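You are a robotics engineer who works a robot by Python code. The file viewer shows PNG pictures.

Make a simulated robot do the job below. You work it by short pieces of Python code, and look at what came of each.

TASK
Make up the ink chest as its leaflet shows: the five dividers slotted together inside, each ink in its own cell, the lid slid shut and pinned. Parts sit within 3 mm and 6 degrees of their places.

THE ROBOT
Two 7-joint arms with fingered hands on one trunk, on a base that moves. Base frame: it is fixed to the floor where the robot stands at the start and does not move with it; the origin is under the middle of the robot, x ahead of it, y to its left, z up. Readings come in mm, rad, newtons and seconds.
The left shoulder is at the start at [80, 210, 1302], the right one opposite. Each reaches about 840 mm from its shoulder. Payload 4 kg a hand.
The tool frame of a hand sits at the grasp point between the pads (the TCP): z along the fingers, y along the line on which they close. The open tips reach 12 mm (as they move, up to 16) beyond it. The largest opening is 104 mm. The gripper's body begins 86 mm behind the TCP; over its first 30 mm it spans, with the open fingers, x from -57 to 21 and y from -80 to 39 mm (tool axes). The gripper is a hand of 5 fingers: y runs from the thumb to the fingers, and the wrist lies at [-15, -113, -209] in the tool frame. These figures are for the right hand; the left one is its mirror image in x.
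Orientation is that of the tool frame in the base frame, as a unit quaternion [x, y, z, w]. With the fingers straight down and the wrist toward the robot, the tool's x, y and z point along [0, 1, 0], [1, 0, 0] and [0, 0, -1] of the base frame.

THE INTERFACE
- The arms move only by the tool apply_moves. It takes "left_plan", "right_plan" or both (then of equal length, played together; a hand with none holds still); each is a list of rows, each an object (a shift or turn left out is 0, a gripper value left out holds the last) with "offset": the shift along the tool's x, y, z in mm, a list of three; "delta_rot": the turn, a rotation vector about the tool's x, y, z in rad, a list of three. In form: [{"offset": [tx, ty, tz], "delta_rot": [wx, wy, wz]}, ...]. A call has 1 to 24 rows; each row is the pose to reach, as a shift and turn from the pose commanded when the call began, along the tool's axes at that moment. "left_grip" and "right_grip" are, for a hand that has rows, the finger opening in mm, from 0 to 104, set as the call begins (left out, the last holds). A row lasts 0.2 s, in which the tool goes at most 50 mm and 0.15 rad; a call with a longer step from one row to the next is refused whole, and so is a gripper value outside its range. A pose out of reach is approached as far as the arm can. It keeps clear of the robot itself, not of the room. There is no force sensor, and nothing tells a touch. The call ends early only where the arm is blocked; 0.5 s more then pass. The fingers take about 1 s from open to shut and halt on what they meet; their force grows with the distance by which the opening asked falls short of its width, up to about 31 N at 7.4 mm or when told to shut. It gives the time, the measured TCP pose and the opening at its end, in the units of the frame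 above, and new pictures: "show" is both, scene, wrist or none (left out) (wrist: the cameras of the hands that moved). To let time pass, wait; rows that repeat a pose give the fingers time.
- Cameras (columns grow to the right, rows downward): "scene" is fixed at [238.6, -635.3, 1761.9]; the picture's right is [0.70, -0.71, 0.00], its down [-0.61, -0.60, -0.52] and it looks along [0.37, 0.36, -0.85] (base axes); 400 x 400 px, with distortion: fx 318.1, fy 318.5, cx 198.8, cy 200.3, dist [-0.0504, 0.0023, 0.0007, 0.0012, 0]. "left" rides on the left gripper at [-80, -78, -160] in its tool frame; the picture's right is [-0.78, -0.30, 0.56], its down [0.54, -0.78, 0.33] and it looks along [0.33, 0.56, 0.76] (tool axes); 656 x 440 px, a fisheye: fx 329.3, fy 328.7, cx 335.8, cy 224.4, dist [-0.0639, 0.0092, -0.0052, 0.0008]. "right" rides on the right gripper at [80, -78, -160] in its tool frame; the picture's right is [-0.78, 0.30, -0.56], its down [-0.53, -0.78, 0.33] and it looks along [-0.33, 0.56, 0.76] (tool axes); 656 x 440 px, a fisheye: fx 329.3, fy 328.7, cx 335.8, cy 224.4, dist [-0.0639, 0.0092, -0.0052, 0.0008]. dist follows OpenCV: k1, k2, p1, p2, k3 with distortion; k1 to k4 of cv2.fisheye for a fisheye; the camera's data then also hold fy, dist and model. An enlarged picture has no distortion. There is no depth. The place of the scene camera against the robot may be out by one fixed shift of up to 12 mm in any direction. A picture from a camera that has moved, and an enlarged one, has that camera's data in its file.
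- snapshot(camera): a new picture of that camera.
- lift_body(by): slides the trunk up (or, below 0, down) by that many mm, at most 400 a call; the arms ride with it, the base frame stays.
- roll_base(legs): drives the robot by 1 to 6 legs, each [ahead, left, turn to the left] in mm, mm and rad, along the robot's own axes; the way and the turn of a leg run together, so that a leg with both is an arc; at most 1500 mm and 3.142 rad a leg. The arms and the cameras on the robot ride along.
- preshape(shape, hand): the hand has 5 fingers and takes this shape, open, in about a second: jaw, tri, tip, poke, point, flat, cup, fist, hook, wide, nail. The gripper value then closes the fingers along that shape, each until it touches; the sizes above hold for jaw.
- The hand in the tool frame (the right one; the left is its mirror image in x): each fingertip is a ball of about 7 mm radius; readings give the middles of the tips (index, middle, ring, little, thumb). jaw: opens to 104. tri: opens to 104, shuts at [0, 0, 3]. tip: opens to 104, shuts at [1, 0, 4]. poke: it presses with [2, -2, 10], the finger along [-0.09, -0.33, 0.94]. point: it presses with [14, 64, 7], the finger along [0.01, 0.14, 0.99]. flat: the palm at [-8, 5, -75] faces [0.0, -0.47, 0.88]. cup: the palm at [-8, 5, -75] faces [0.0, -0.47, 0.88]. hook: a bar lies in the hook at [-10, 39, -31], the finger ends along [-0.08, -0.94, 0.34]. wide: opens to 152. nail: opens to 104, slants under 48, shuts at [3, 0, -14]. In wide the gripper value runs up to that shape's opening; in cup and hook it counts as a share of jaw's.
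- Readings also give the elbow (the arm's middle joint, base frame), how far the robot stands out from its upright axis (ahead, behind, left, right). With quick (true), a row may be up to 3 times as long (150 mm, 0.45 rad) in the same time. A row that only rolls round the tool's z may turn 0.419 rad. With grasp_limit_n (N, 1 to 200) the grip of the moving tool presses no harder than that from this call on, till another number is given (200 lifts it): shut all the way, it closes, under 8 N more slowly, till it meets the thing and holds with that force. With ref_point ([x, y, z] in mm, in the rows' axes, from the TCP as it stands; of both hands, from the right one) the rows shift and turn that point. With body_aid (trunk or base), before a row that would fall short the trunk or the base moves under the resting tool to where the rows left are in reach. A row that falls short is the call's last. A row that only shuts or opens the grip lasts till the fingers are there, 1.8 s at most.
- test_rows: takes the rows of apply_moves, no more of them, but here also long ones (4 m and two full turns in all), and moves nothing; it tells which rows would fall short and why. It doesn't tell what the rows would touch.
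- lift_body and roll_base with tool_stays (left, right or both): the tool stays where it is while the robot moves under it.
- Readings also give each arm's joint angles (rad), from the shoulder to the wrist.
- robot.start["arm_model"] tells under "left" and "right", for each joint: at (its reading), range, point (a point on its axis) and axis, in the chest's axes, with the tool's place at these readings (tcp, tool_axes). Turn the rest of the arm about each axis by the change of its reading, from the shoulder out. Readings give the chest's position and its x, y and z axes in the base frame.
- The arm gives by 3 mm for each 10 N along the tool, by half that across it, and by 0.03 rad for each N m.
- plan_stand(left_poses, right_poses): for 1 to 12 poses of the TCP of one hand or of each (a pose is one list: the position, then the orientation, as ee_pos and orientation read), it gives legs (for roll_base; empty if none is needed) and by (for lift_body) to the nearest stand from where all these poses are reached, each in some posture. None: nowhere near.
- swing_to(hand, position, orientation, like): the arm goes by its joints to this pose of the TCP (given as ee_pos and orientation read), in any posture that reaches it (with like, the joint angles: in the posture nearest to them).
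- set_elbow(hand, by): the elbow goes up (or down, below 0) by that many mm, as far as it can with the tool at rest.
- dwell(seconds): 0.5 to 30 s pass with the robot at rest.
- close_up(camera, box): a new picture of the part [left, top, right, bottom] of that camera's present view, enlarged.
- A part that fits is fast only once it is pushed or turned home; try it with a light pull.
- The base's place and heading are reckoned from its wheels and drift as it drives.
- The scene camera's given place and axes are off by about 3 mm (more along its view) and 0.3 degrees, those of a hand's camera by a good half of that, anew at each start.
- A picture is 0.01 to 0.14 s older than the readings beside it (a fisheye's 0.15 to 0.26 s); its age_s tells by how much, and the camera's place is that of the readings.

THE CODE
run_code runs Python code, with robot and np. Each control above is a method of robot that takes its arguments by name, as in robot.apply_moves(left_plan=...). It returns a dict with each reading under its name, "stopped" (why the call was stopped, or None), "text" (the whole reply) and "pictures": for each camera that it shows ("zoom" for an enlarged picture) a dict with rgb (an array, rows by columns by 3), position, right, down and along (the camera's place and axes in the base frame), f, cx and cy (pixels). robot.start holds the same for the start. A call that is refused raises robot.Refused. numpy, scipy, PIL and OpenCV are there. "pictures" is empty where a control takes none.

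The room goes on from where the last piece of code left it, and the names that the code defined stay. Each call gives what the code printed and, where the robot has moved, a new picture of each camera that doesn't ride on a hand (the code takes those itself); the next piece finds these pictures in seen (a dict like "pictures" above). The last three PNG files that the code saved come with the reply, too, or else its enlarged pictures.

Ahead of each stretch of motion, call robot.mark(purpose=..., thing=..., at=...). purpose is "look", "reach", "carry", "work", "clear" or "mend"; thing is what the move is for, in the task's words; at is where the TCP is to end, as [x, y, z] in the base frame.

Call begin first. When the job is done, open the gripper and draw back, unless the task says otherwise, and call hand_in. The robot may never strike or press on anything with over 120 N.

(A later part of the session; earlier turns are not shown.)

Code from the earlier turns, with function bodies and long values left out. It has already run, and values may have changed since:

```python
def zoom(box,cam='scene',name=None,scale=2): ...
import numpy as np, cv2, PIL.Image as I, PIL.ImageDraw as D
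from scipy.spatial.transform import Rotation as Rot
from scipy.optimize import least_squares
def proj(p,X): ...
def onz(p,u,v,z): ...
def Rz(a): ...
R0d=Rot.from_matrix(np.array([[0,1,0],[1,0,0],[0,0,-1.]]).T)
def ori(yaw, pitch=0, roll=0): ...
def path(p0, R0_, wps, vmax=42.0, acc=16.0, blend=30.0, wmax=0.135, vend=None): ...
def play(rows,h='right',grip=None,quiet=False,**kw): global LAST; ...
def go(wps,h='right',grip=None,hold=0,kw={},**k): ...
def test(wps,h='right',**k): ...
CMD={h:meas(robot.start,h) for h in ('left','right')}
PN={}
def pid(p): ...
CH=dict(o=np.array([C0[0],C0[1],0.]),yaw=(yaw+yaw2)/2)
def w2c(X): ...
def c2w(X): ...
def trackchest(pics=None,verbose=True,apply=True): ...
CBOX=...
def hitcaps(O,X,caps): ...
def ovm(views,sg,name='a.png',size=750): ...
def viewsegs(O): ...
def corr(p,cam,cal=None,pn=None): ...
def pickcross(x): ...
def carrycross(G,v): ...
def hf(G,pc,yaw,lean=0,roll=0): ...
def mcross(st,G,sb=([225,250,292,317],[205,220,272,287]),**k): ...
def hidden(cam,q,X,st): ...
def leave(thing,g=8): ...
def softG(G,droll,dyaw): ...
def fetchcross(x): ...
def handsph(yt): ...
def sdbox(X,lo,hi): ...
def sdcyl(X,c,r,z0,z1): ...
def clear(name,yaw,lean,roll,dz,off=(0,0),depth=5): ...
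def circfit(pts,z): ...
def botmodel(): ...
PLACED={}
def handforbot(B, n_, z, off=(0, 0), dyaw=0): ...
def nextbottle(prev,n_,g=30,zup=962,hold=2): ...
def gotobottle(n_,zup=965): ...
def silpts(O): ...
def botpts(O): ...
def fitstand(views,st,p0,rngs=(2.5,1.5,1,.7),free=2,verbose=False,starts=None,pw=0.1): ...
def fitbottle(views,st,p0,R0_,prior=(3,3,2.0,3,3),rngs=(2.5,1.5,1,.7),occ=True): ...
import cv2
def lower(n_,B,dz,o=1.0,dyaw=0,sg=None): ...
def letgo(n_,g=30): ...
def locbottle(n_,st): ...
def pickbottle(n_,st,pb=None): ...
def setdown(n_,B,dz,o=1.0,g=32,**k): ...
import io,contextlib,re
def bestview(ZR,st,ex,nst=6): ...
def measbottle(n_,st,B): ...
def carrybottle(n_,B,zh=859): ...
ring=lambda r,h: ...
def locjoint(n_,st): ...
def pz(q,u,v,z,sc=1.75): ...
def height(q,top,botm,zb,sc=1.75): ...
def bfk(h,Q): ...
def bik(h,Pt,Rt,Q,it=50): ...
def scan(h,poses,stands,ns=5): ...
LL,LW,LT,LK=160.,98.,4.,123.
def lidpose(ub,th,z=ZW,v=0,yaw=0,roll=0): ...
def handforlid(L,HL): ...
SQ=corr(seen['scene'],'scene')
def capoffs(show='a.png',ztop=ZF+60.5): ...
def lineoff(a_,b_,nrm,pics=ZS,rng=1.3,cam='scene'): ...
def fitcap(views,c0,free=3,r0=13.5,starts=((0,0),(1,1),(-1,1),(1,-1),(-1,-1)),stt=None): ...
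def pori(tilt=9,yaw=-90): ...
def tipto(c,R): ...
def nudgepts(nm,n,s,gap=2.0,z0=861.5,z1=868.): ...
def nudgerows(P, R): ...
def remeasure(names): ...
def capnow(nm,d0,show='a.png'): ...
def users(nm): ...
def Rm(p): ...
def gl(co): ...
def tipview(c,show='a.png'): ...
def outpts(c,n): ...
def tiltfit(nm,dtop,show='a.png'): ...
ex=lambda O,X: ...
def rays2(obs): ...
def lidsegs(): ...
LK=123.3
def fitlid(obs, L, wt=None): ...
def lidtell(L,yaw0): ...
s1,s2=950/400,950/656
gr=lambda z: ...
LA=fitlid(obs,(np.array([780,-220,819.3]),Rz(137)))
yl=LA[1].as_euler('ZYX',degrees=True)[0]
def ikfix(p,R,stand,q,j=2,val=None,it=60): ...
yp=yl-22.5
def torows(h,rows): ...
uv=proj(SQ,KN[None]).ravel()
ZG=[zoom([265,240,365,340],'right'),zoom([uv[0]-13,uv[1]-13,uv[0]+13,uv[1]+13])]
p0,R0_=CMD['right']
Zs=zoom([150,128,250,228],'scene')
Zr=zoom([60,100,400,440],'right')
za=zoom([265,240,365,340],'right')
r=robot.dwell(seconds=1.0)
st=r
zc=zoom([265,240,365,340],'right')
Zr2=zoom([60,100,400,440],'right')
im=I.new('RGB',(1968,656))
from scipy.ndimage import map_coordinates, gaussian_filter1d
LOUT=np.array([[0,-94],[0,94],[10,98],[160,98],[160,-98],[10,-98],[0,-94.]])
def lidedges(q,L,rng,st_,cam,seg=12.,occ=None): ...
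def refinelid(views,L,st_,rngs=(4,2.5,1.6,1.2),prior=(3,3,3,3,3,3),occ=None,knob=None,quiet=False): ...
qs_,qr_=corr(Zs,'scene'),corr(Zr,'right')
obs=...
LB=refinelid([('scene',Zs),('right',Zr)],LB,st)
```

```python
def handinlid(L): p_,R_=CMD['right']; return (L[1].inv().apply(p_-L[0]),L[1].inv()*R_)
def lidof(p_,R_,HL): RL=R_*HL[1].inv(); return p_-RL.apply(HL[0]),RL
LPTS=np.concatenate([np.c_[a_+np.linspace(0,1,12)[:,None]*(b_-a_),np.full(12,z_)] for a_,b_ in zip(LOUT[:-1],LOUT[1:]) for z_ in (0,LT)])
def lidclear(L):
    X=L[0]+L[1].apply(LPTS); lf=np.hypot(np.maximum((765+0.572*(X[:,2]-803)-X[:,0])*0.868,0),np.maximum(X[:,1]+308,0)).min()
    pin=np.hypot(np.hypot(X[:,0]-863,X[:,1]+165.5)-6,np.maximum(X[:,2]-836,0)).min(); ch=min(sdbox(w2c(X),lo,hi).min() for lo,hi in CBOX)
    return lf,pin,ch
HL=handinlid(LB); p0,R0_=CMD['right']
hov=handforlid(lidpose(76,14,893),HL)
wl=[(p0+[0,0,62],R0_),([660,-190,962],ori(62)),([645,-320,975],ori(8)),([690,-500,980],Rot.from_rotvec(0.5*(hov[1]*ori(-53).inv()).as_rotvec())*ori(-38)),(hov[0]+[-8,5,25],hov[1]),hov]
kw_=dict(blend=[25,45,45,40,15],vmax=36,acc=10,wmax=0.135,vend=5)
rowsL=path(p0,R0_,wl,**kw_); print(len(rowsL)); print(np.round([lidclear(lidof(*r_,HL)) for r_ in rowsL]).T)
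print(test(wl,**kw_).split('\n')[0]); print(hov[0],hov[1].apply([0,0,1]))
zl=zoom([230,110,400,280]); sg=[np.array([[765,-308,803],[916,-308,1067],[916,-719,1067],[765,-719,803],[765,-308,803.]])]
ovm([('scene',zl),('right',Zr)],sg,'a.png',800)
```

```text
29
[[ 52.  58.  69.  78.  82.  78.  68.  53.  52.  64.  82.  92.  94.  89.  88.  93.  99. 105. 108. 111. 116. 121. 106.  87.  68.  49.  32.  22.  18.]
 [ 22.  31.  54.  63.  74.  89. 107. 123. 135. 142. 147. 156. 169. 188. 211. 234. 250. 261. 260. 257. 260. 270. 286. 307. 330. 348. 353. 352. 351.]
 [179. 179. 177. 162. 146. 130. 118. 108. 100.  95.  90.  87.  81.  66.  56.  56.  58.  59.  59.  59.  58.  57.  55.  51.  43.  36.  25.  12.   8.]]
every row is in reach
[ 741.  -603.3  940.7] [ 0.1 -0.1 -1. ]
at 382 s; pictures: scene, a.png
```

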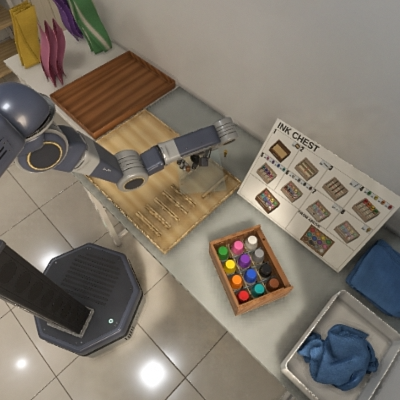

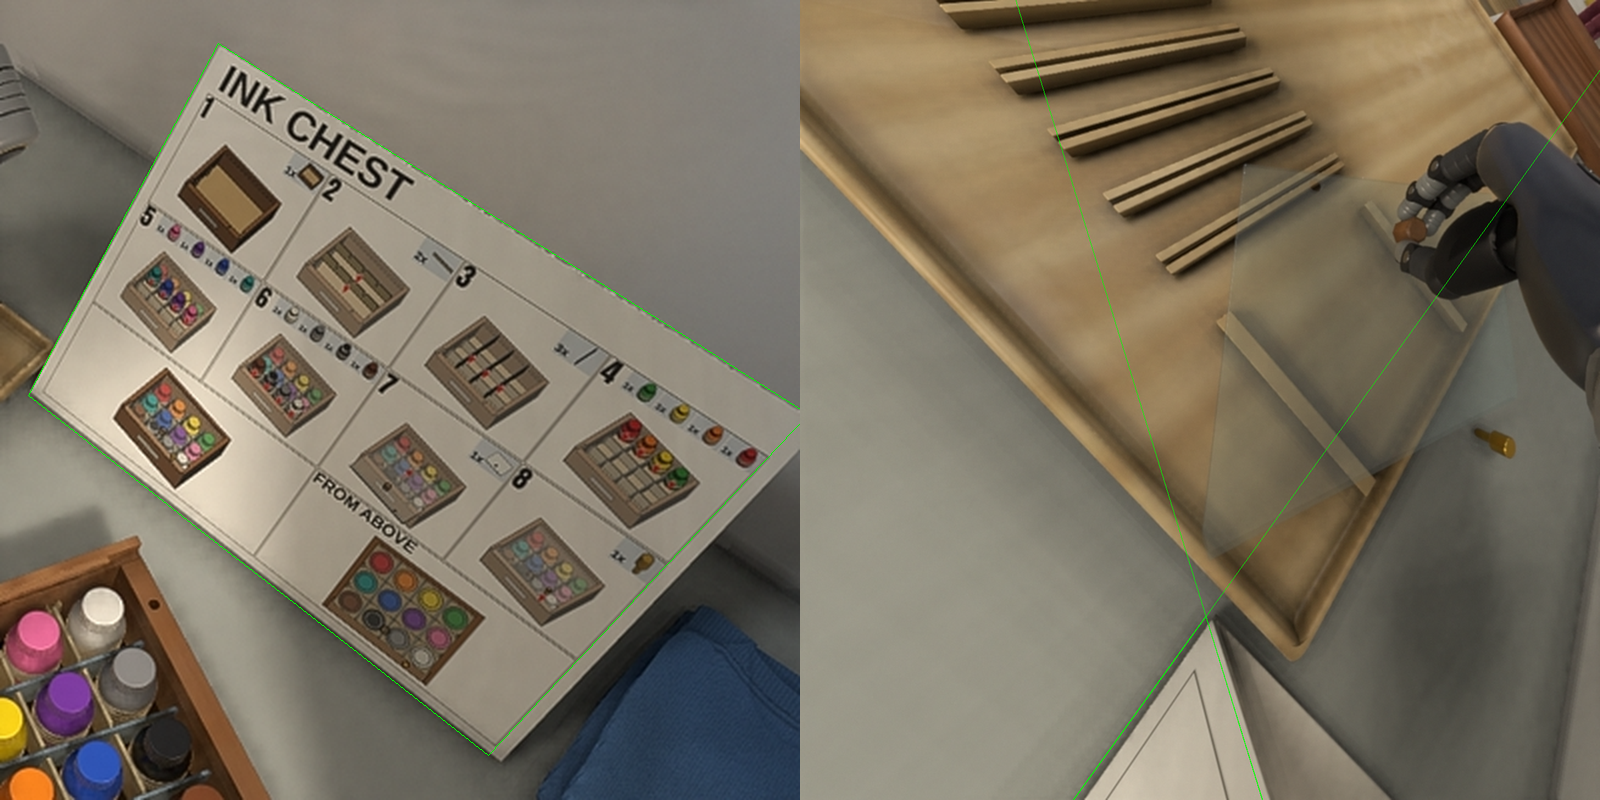

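```python
print('bin rim',[np.round(onz(SQ,u_,v_,z_)) for u_,v_ in ((345,290),(282,372)) for z_ in (870,920)])
hov=handforlid(lidpose(76,14,897),HL); wl[-2]=(hov[0]+[-8,5,22],hov[1]); wl[-1]=hov
rowsL=path(p0,R0_,wl,**kw_)
if max(onz(SQ,345,290,920)[1],onz(SQ,282,372,920)[1])<-725:
    r=play(rowsL[:15]); print(r['right_fingertips'])
    if r['right_finger_gap']>6 and not r['stopped']:
        st=play(rowsL[15:]); print(st['right_fingertips'],st['right_joint angles'])
        LC=lidof(*CMD['right'],HL); Zs=zoom([225,195,345,315],'scene'); Zr=zoom([40,60,420,440],'right')
        ovm([('scene',Zs),('right',Zr)],[LC[0]+LC[1].apply(s_) for s_ in lidsegs()],'a.png',950)
```

```text
bin rim [array([ 701., -763.,  870.]), array([ 675., -757.,  920.]), array([ 411., -761.,  870.]), array([ 402., -754.,  920.])]
t 385.1 right pos [ 650.6 -277.7  969.6] err [ 0.8  0.7 -1.2] rot err(mrad) [ 2.3 -3.8  7.6] gap 8.0 stopped None
[[9.5, 10.0, 4.2], [-9.2, 10.8, 4.9], [-25.3, -4.1, -66.1], [-36.1, -6.7, -71.0], [-1.1, -13.6, 3.0]]
t 388.5 right pos [ 742.2 -601.9  943. ] err [ 1.2  1.4 -1.7] rot err(mrad) [-0.2  2.9  1.7] gap 8.7 stopped None
[[7.7, 10.8, 3.7], [-8.7, 9.0, 4.1], [-25.3, -4.1, -66.1], [-36.1, -6.7, -71.0], [-0.2, -14.5, 2.5]] [1.325, 0.834, 0.01, 0.834, -0.007, -0.874, 0.084]
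at 388 s; pictures: scene, a.png
```

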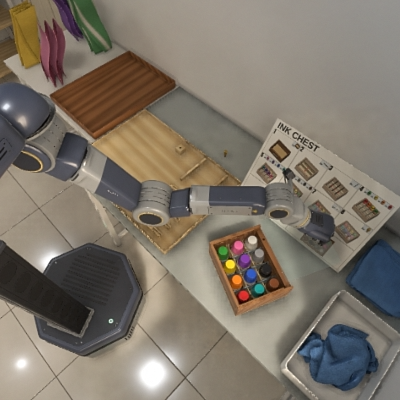

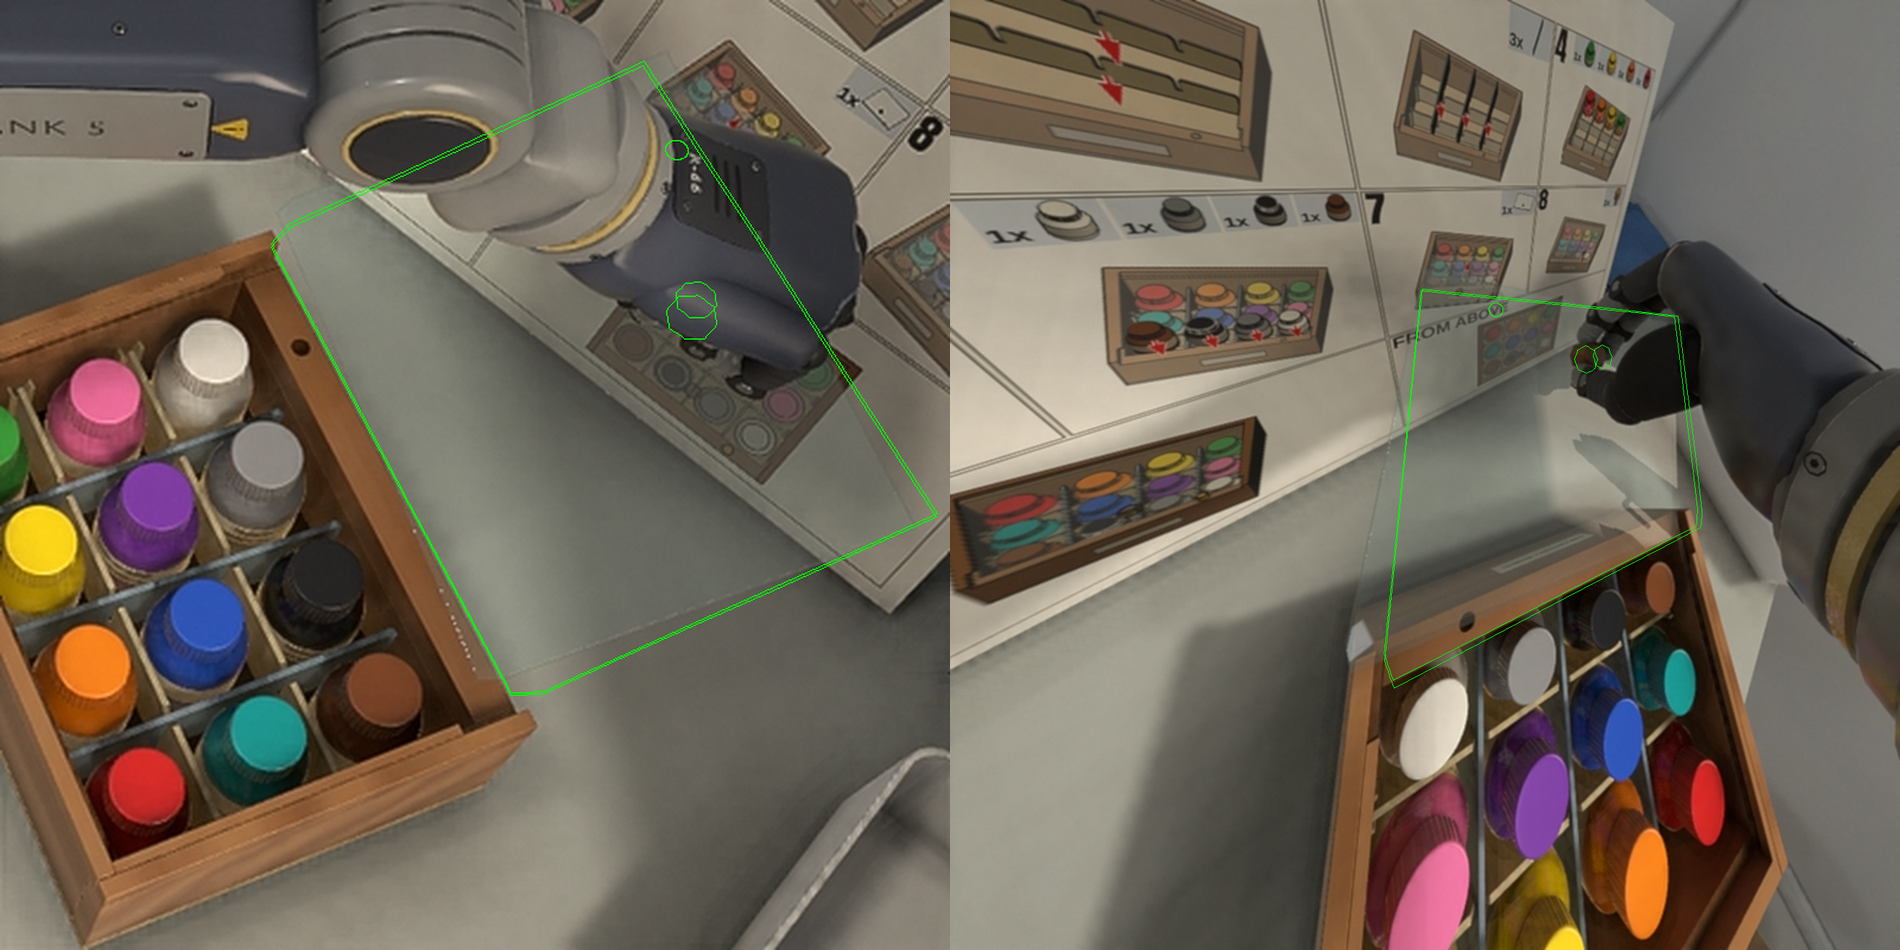

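```python
def lidrel(L,txt=''):
    e=(Rz(-CH['yaw'])*L[1]).as_euler('ZYX',degrees=True)
    print(txt,'back edge',w2c(L[0]),'yaw %.2f tilt %.2f roll %.2f'%(e[0],-e[1],e[2]),'corners',[np.round(w2c(L[0]+L[1].apply(c_)),1).tolist() for c_ in [(0,94,0),(0,-94,0)]],'knob',w2c(L[0]+L[1].apply([LK,0,12])),'leaflet %.0f'%lidclear(L)[0])
ex=lambda O,X: hitcaps(O,X,[(c2w(np.r_[c_,825]),c2w(np.r_[c_,857]),22) for c_ in PLACED.values()])
trackchest(); Zc=zoom([150,230,360,440],'right'); bestview([Zr,Zc],st,ex,6)
qs_,qr_=corr(Zs,'scene'),corr(Zr,'right')
obs=[(qs_,s1,(0,94,2),277,213),(qs_,s1,(0,-94,2),478,678),(qs_,s1,(160,98,4),667,52),(qs_,s1,(160,-98,2),915,528),(qr_,s2,(160,98,4),472,290),(qr_,s2,(LK,0,23),653,356),(qr_,s2,(0,94,2),402,660)]
LC=fitlid(obs,LC); lidrel(LC)
Zs2=[zoom([245,210,290,255]),zoom([265,255,310,300]),zoom([300,235,345,280])]
LC=refinelid([('scene',Zs),('right',Zr)]+[('scene',z) for z in Zs2],LC,st); lidrel(LC)
sg=[LC[0]+LC[1].apply(s_) for s_ in lidsegs()]
ovm([('scene',Zs),('right',Zr)],sg+[(c2w(s_),(0,255,255)) for s_ in viewsegs(Zr['position'])],'a.png',950)
ovm([('scene',z) for z in Zs2],sg,'b.png',650)
```

```text
chest [566.57, -522.95, -24.62] moved [-0. -0.] 0.0 n 11 rms 0.10
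(605, 0.15, array([-7.4,  3.6, -6.1,  3.4,  2.2, -0.7]))
(612, 0.18, array([-4.6,  4.8, -5.9,  3.6,  1.8,  0. ]))
(612, 0.18, array([-4.8,  4.8, -6. ,  3.7,  1.8, -0. ]))
(615, 0.19, array([-4.7,  5. , -6. ,  3.7,  1.8, -0. ]))
res mm [ 1.1  1.1  0.4  0.4 11.2  5.5  0.3]
 back edge [ 79.5  12.6 888.4] yaw -5.02 tilt 17.18 roll 3.06 corners [[86.3, 106.2, 893.2], [72.8, -81.0, 883.6]] knob [193.3   2.  936.3] leaflet 17
lid fit [ 0.8 -0.1 -1.6  1.6  1.5  0.4] [(34, 0.13), (30, 0.23), (14, 0.34), (13, 0.05), (18, 0.09)]
 back edge [ 78.6  12.6 890.9] yaw -4.78 tilt 15.13 roll 3.75 corners [[84.8, 106.2, 896.8], [72.4, -81.0, 885.0]] knob [194.1   2.2 934.6] leaflet 16
at 388 s; pictures: a.png, b.png
```

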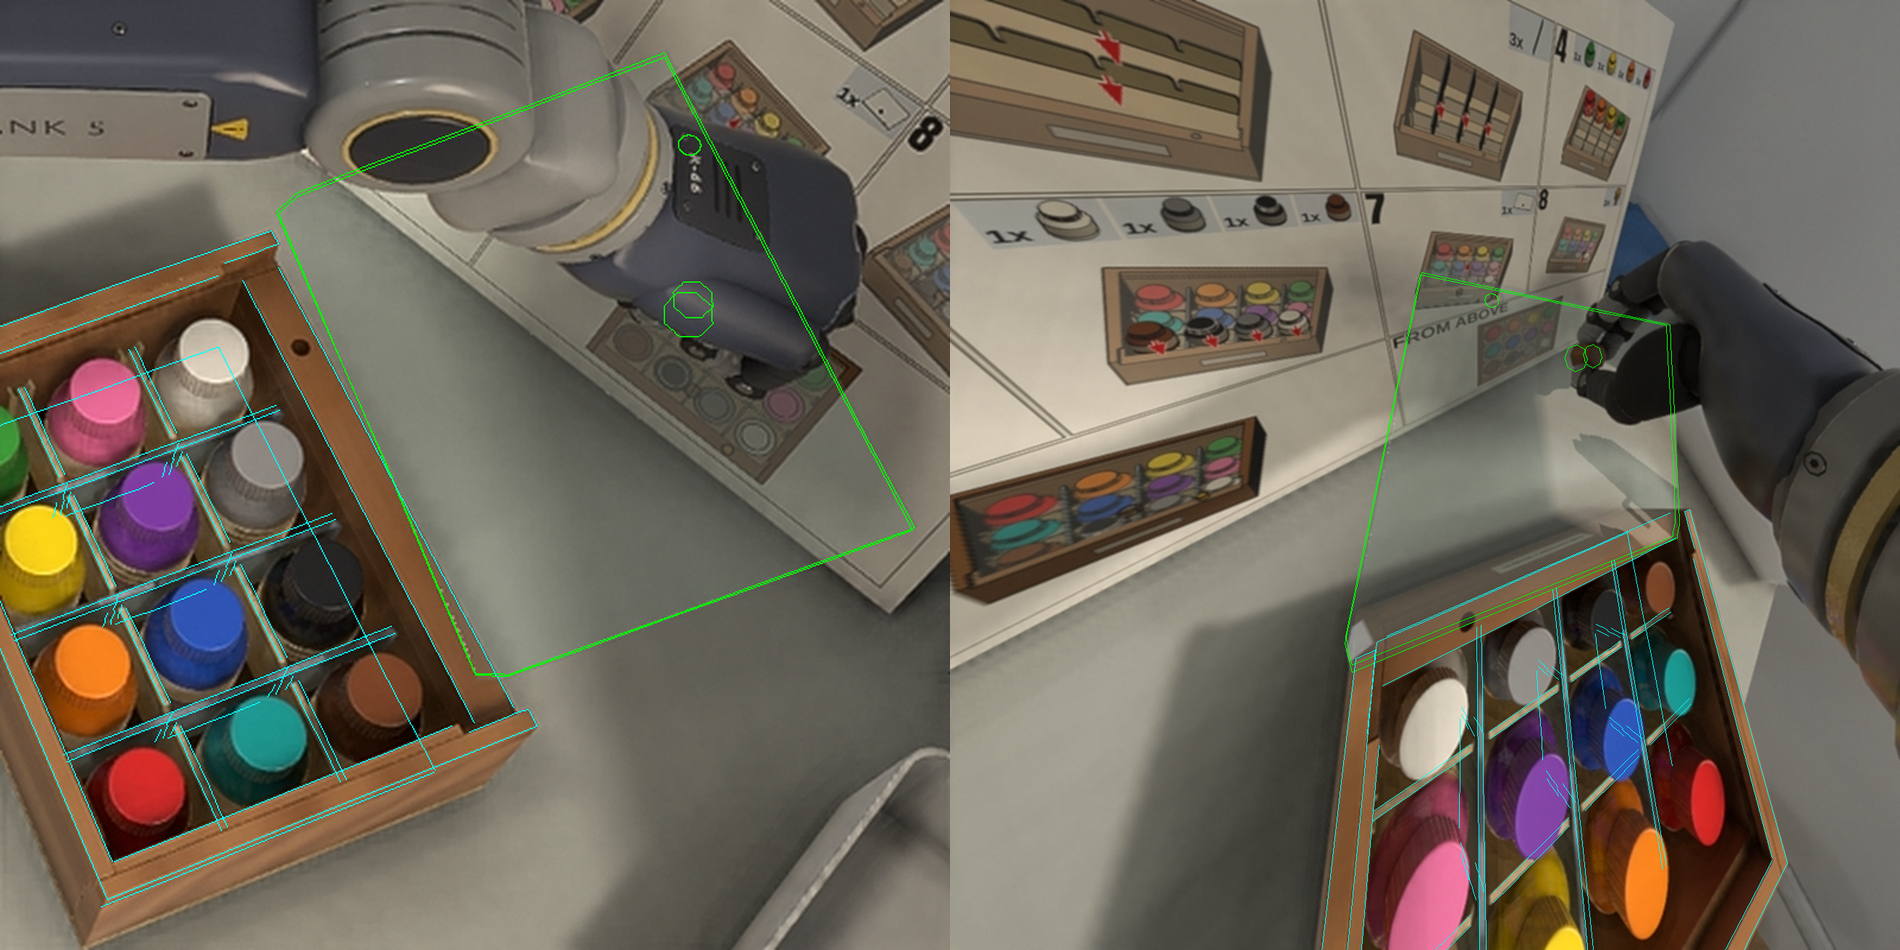

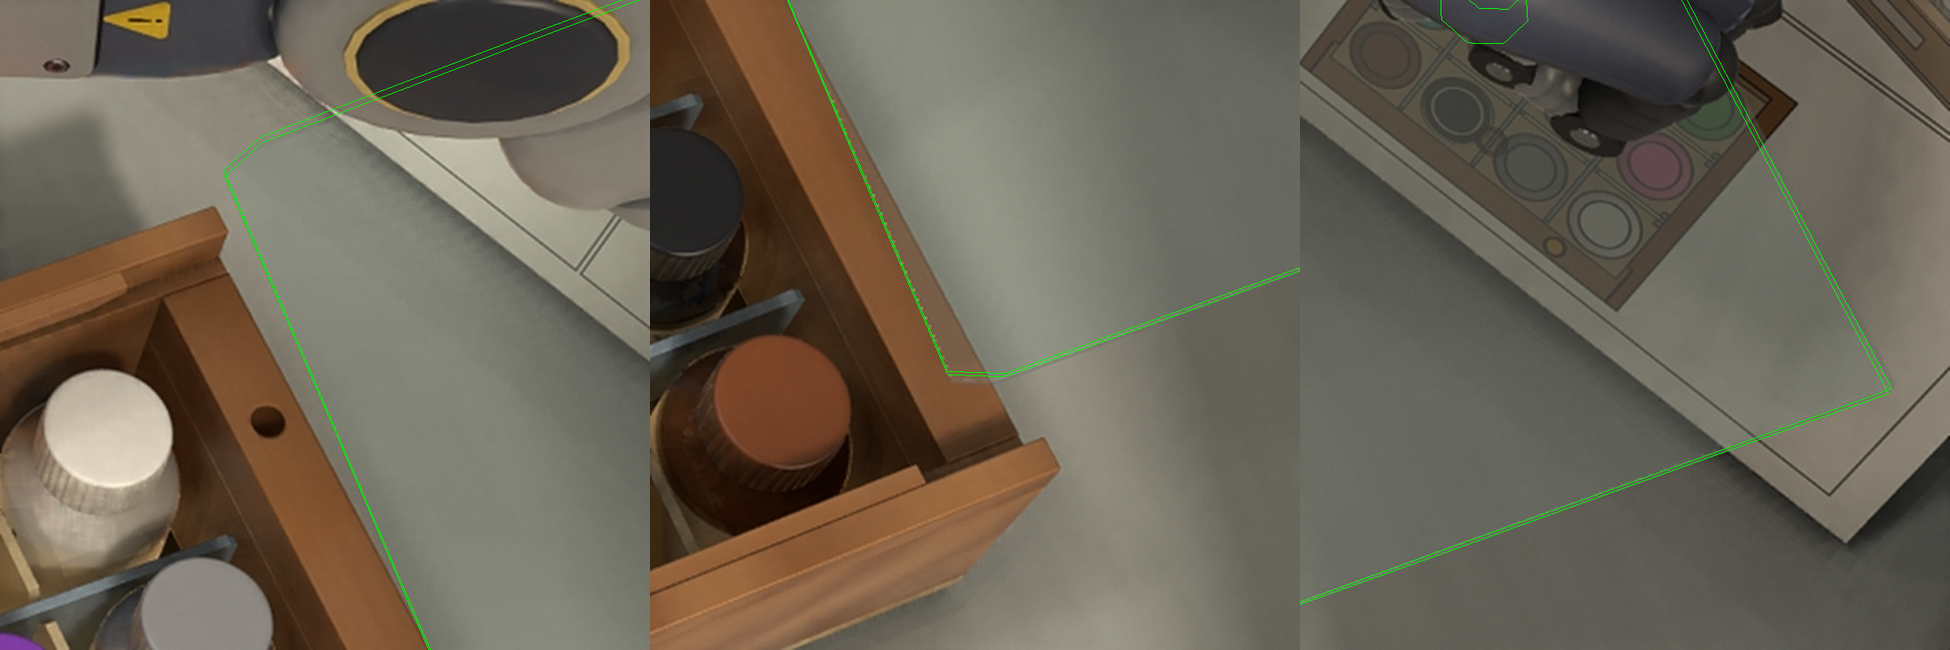

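```python
HL=handinlid(LC)
def golid(Ls,**k_):
    return go([handforlid(L_,HL) for L_ in Ls],**k_)
Ls=[lidpose(80,16,892),lidpose(80,16.5,887.5)]; print([np.round(lidclear(L_)) for L_ in Ls])
st=golid(Ls,vmax=7,acc=4,wmax=0.035,blend=[2],vend=3); print(st['right_fingertips'])
def measlid(L,show=True,occ=None):
    global Zs,Zr,Zs2
    trackchest(); Zs=zoom([205,195,345,335],'scene'); Zr=zoom([110,130,420,440],'right'); Zc=zoom([170,230,380,440],'right')
    f_=io.StringIO()
    with contextlib.redirect_stdout(f_): bestview([Zr,Zc],st,ex,6)
    print(f_.getvalue().split('\n')[0])
    Zs2=[]
    for c_ in [(4,96,0),(4,-96,0),(155,-93,0)]:
        uv=proj(SQ,(L[0]+L[1].apply(c_))[None]).ravel(); Zs2.append(zoom([uv[0]-18,uv[1]-18,uv[0]+18,uv[1]+18]))
    L=refinelid([('scene',Zs),('right',Zr),('right',Zc)]+[('scene',z) for z in Zs2],L,st,occ=occ); lidrel(L)
    sg=[L[0]+L[1].apply(s_) for s_ in lidsegs()]
    ovm([('scene',Zs),('right',Zr)],sg+[(c2w(s_),(0,255,255)) for s_ in viewsegs(Zr['position'])],'a.png',900)
    ovm([('scene',z) for z in Zs2],sg,'b.png',600)
    return L
LC=measlid(lidof(*CMD['right'],HL))
```

```text
[array([ 18., 351.,   8.]), array([ 17., 350.,   4.])]
t 390.7 right pos [ 742.7 -604.   943.9] err [ 1.8  1.1 -0.3] rot err(mrad) [6.3 1.  1. ] gap 8.8 stopped None
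[[10.0, 8.3, 3.2], [-9.4, 9.9, 3.5], [-25.3, -4.1, -66.1], [-36.1, -6.7, -71.0], [-1.4, -14.4, 2.9]]
chest [566.58, -522.95, -24.62] moved [0. 0.] 0.0 n 11 rms 0.11
(206, 0.05, array([-0.1,  0.7,  1.1,  0.2,  0.3, -2.6]))
lid fit [-2.3  4.7  5.5 -3.2 -3.9 -0.5] [(28, 0.11), (14, 0.23), (4, 0.65), (7, 0.02), (5, 0.01)]
 back edge [ 80.3   3.1 883.5] yaw -0.06 tilt 21.35 roll -1.37 corners [[81.2, 97.1, 881.4], [79.4, -90.8, 885.6]] knob [190.8   3.3 939.6] leaflet 22
at 391 s; pictures: scene, a.png, b.png
```

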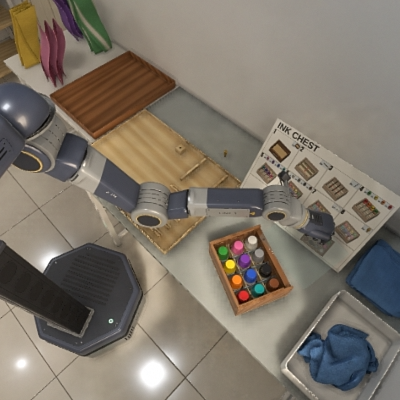

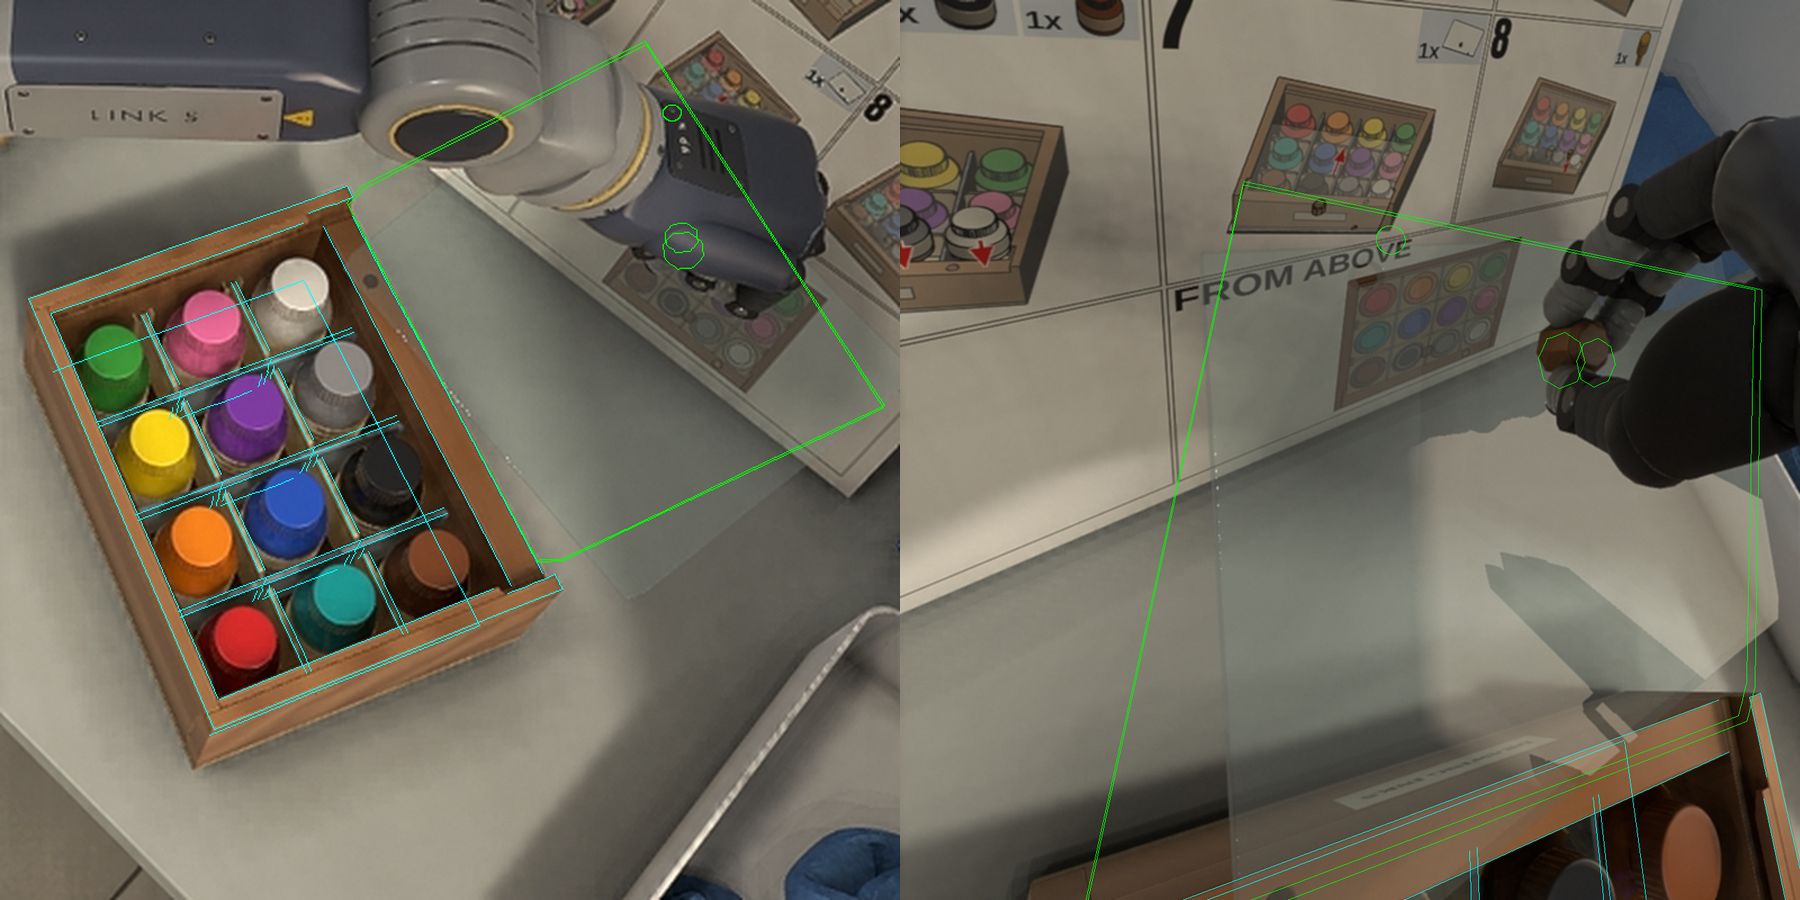

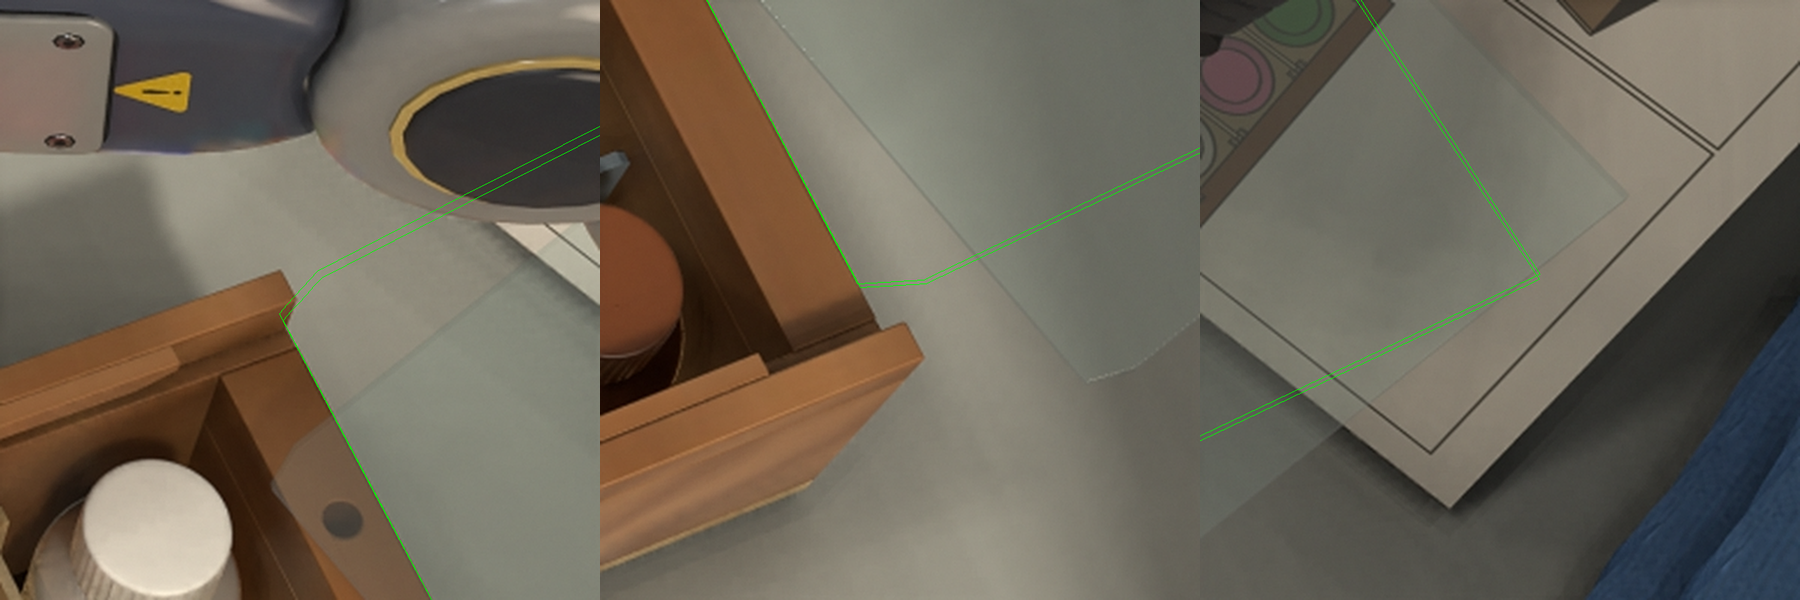

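```python
Zr=zoom([60,130,370,440],'right'); Zc=zoom([130,260,310,440],'right')
ZW_=zoom([100,140,400,440],'right')
qz=[corr(z,'scene') for z in Zs2]; sz=600/400
Zfull=zoom([40,60,420,440],'right'); PN.pop(pid(Zfull),None)
bestview([Zfull,zoom([150,230,360,440],'right')],st,ex,6)
qf=corr(Zfull,'right')
obs=[(qz[0],sz,(0,94,2),272,487),(qz[1],sz,(0,-94,2),490,381),(qz[1],sz,(10,-98,2),537,368),(qz[2],sz,(160,-98,2),428,198)]
L_=lidof(*CMD['right'],HL); K_=L_[0]+L_[1].apply([LK,0,12]); R2=Rz(13)*L_[1]; LD=(K_-R2.apply([LK,0,12]),R2)
uvk=proj(qf,(K_+[0,0,8])[None]).ravel()
im=I.fromarray(Zfull['rgb']).resize((1312,1312),I.LANCZOS); im.save('w.png')
ovm([('right',Zfull)],[LD[0]+LD[1].apply(s_) for s_ in lidsegs()]+[(c2w(s_),(0,255,255)) for s_ in viewsegs(Zfull['position'])],'a.png',1312)
```

```text
(542, 0.16, array([ 0.5,  6.4, -5.8,  3.8,  2. ,  0. ]))
(542, 0.16, array([ 0.5,  6.5, -5.9,  3.8,  2. ,  0. ]))
(541, 0.16, array([ 0.5,  6.5, -5.9,  3.8,  2. ,  0. ]))
(541, 0.16, array([ 0.5,  6.3, -5.8,  3.8,  2. ,  0. ]))
at 391 s; pictures: w.png, a.png
```

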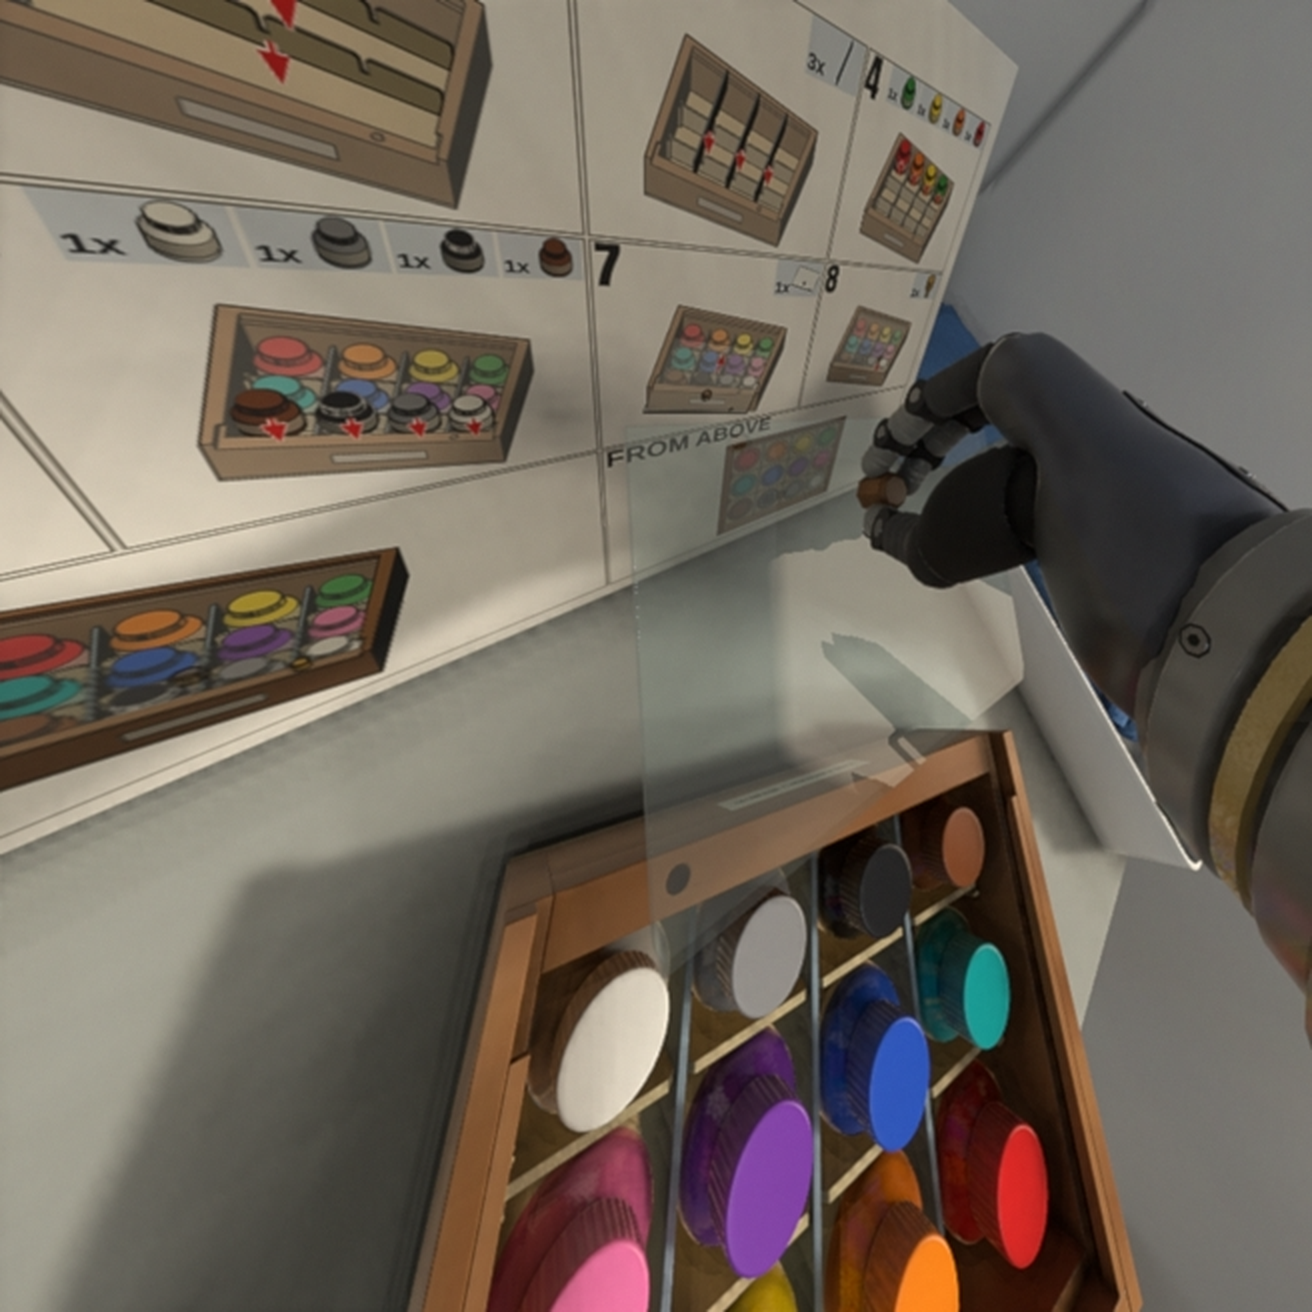

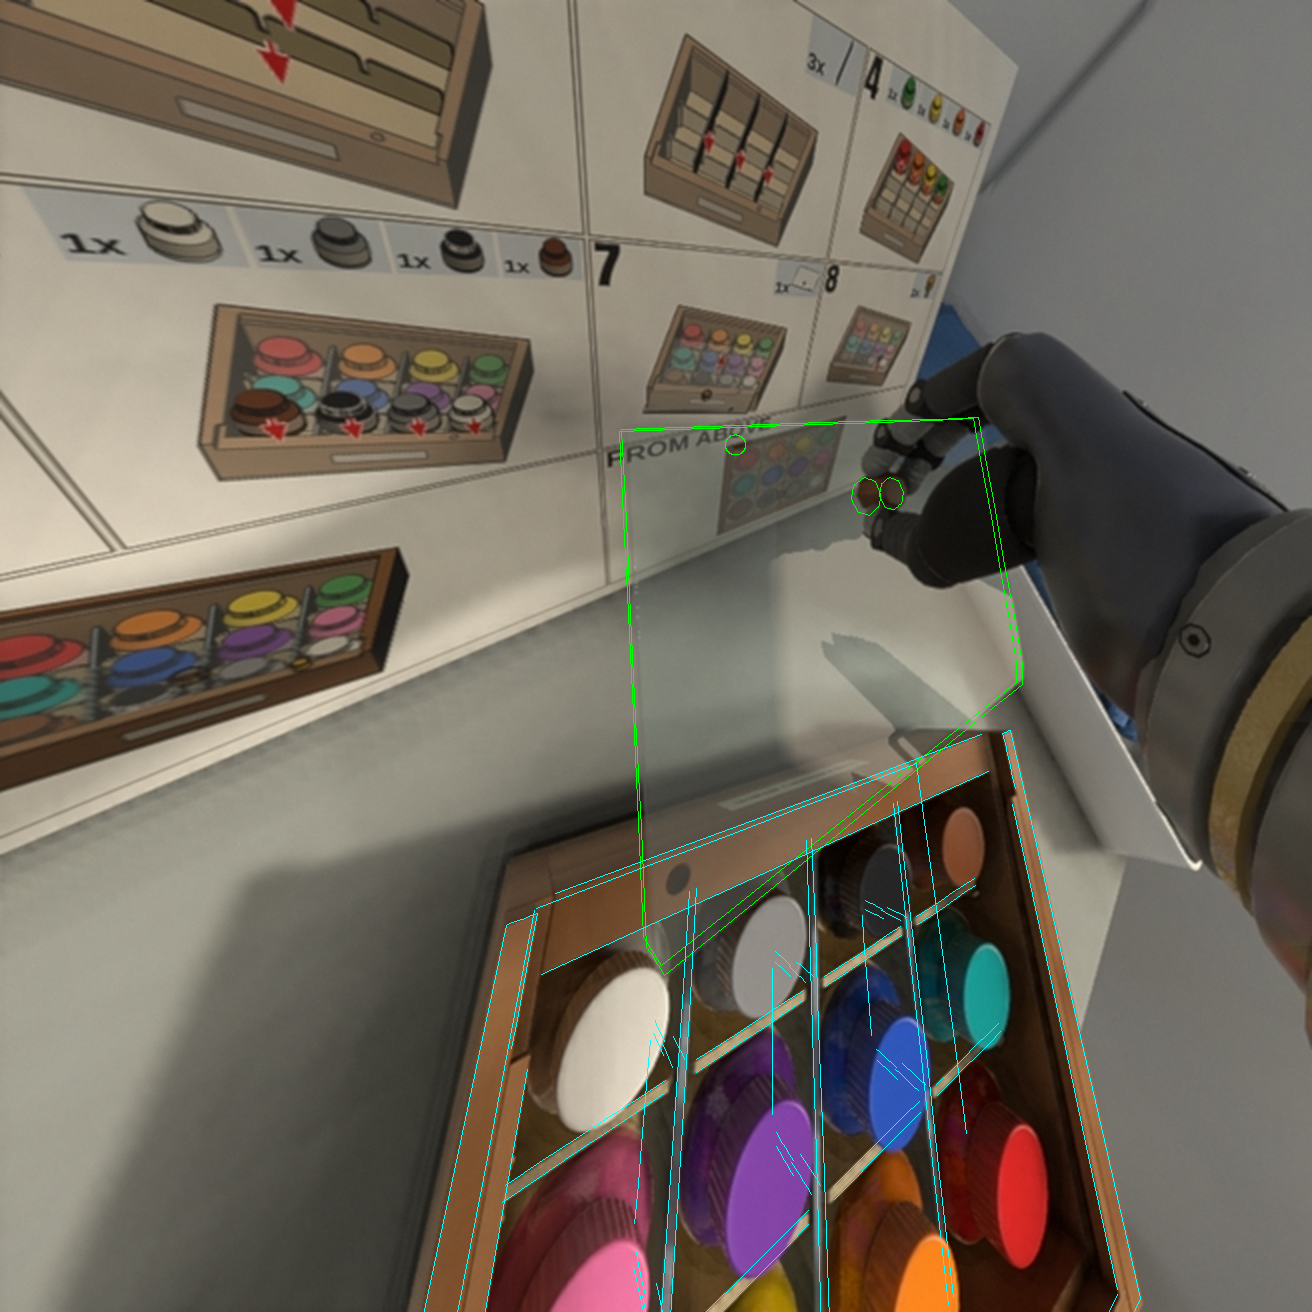

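```python
obs+=[(qf,2,(160,98,4),627,426),(qf,2,(0,94,2),673,967),(qf,2,(0,-94,4),1022,681),(qf,2,(LK,0,23),896,490)]
LD=fitlid(obs,LD); lidrel(LD)
LD=refinelid([('scene',Zs),('right',Zfull),('right',Zr)]+[('scene',z) for z in Zs2],LD,st,rngs=(2,1.5,1.2)); lidrel(LD); lidtell(LD,0)
print('clear',np.round(lidclear(LD),1))
def inhand(L):
    h=CMD['right'][1].inv()*L[1]*R0d; return np.round((R0d*h*R0d.inv()).as_euler('ZYX',degrees=True),1)
for nm_,HL_ in (('pick',(0,Rz(-22.5)*R0d)),('lifted',(0,LB[1].inv()*ori(yp))),('hover',HL),('now',handinlid(LD))):
    print(nm_,np.round((HL_[1]*R0d.inv()).inv().as_euler('ZYX',degrees=True),1))
zk=zoom([280,250,350,320],'right','k.png',1)
```

```text
res mm [0.8 0.8 2.3 1.1 0.3 0.7 0.8 0.7]
 back edge [ 84.1 -27.5 888.1] yaw 13.37 tilt 17.14 roll 0.59 corners [[62.0, 63.9, 889.0], [106.1, -118.9, 887.2]] knob [195.3  -1.2 935.9] leaflet 35
lid fit [-1.   1.   1.4 -0.6 -1.1  0.1] [(20, 0.53), (32, 0.07), (32, 0.17), (9, 0.26), (9, 0.21), (11, 0.1)]
 back edge [ 83.8 -27.3 887. ] yaw 13.60 tilt 18.38 roll 0.18 corners [[61.7, 64.1, 887.3], [106.0, -118.6, 886.7]] knob [193.9  -0.7 937.3] leaflet 37
yaw -11.0 tilt(front up) 18.4 roll 0.2 knob [ 742.6 -604.4  937.3] in hand [ 3.1 -0.3 14.8]
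clear [ 37.3 362.5  13.3]
pick [22.5  0.   0. ]
lifted [28.6 -5.   1. ]
hover [23.9 -6.1  4. ]
now [36.8 -9.2  6.5]
at 391 s; pictures: k.png
```

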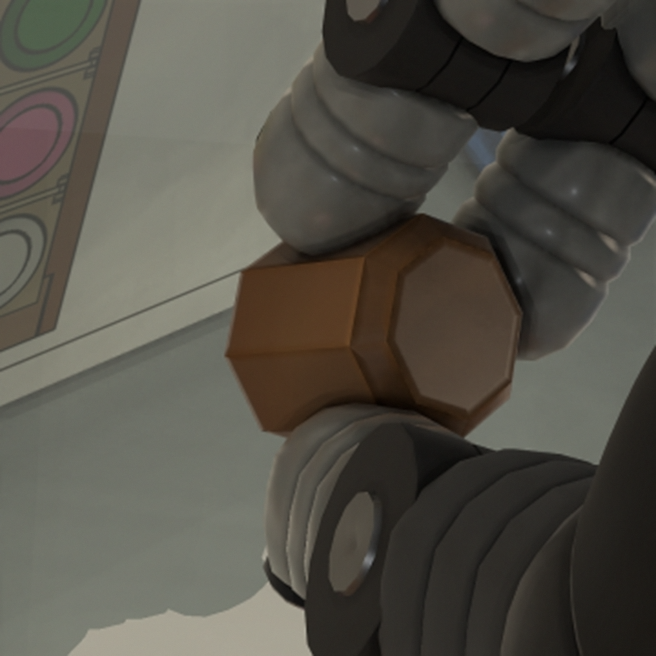

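```python
def lidK(K,th,yaw=0,roll=0):
    R_=Rz(CH['yaw']+yaw)*Rot.from_euler('y',-th,degrees=True)*Rot.from_euler('x',roll,degrees=True); return c2w(np.array(K,float))-R_.apply([LK,0,12]),R_
HL=handinlid(LD); K1=np.array([190.2,0.0,929.8])
Ls=[lidK(K1+[2,0,2],16.5,11,-4.3),lidK(K1,16,6,-4.3),lidK(K1,16,0,-4.3),lidK(K1,16,-3.5,-4.3)]
for L_ in Ls: lidrel(L_); print('   ',np.round(lidclear(L_),1))
wl=[handforlid(L_,HL) for L_ in (Ls[0],Ls[1],Ls[3])]; kw_=dict(vmax=6,acc=4,wmax=0.04,blend=[1,1],vend=3)
print(len(path(*CMD['right'],wl,**kw_)),test(wl,**kw_).split('\n')[0])
```

```text
back edge [ 79.7 -22.8 885.3] yaw 11.00 tilt 16.50 roll -4.30 corners [[63.7, 69.6, 878.5], [95.6, -115.2, 892.1]] knob [192.2   0.  931.8] leaflet 26
    [ 26.4 359.4   5.6]
 back edge [ 75.7 -12.9 884.3] yaw 6.00 tilt 16.00 roll -4.30 corners [[67.8, 80.5, 877.5], [83.6, -106.4, 891.1]] knob [190.2   0.  929.8] leaflet 21
    [ 20.7 356.4   3.7]
 back edge [ 75.   -0.9 884.3] yaw 0.00 tilt 16.00 roll -4.30 corners [[76.9, 92.8, 877.5], [73.0, -94.6, 891.1]] knob [190.2   0.  929.8] leaflet 14
    [ 13.9 349.5   2.1]
 back edge [ 75.1   6.1 884.3] yaw -3.50 tilt 16.00 roll -4.30 corners [[82.8, 99.6, 877.5], [67.5, -87.3, 891.1]] knob [190.2   0.  929.8] leaflet 10
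    [ 10.2 343.4  -1.4]
10 every row is in reach
at 391 s; pictures: scene
```

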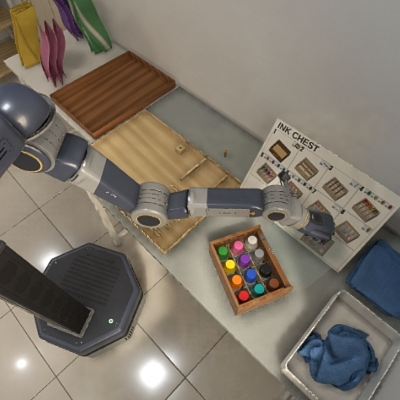

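```python
K1=np.array([185.5,0.0,929.8])
Ls=[lidK(K1+[4,0,2],16.5,11,-4.3),lidK(K1,16,6,-4.3),lidK(K1,16,-3.0,-4.3)]
st=golid(Ls,vmax=6,acc=4,wmax=0.04,blend=[1,1],vend=3); print(st['right_fingertips'])
def lookentry(L=None):
    global Zs,Zfull,Zs2,Zw2
    trackchest(); Zs=zoom([205,195,345,335],'scene'); Zfull=zoom([40,60,420,440],'right'); Zc=zoom([150,230,360,440],'right')
    f_=io.StringIO()
    with contextlib.redirect_stdout(f_): bestview([Zfull,Zc],st,ex,5)
    print(f_.getvalue().split('\n')[0])
    Zs2=[]
    for c_ in [(72,92,880),(72,-92,880)]:
        uv=proj(SQ,c2w(np.array(c_,float))[None]).ravel(); Zs2.append(zoom([uv[0]-18,uv[1]-18,uv[0]+18,uv[1]+18]))
    uv=proj(SQ,(L[0]+L[1].apply([155,-93,0]))[None]).ravel(); Zs2.append(zoom([uv[0]-18,uv[1]-18,uv[0]+18,uv[1]+18]))
    return L
def showlid(L,plain=False):
    sg=[L[0]+L[1].apply(s_) for s_ in lidsegs()]
    ovm([('scene',Zs),('right',Zfull)],sg,'a.png',950)
    ovm([('scene',z) for z in Zs2],[sg[-1]] if plain else sg,'b.png',600)
LE=lookentry(lidK(K1,16,0,-4.3)); showlid(LE,True)
```

```text
t 393.2 right pos [ 735.7 -598.7  935.8] err [ 1.8  1.4 -1. ] rot err(mrad) [2.8 2.  4.1] gap 9.3 stopped None
[[9.1, 9.9, 4.5], [-9.4, 9.9, 3.5], [-25.3, -4.1, -66.1], [-36.1, -6.7, -71.0], [-1.4, -14.4, 2.9]]
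chest [566.59, -522.92, -24.62] moved [-0.  0.] 0.0 n 11 rms 0.12
(611, 0.15, array([-7.9, -2.9,  2.4,  0.9,  4.4,  0.8]))
at 393 s; pictures: scene, a.png, b.png
```

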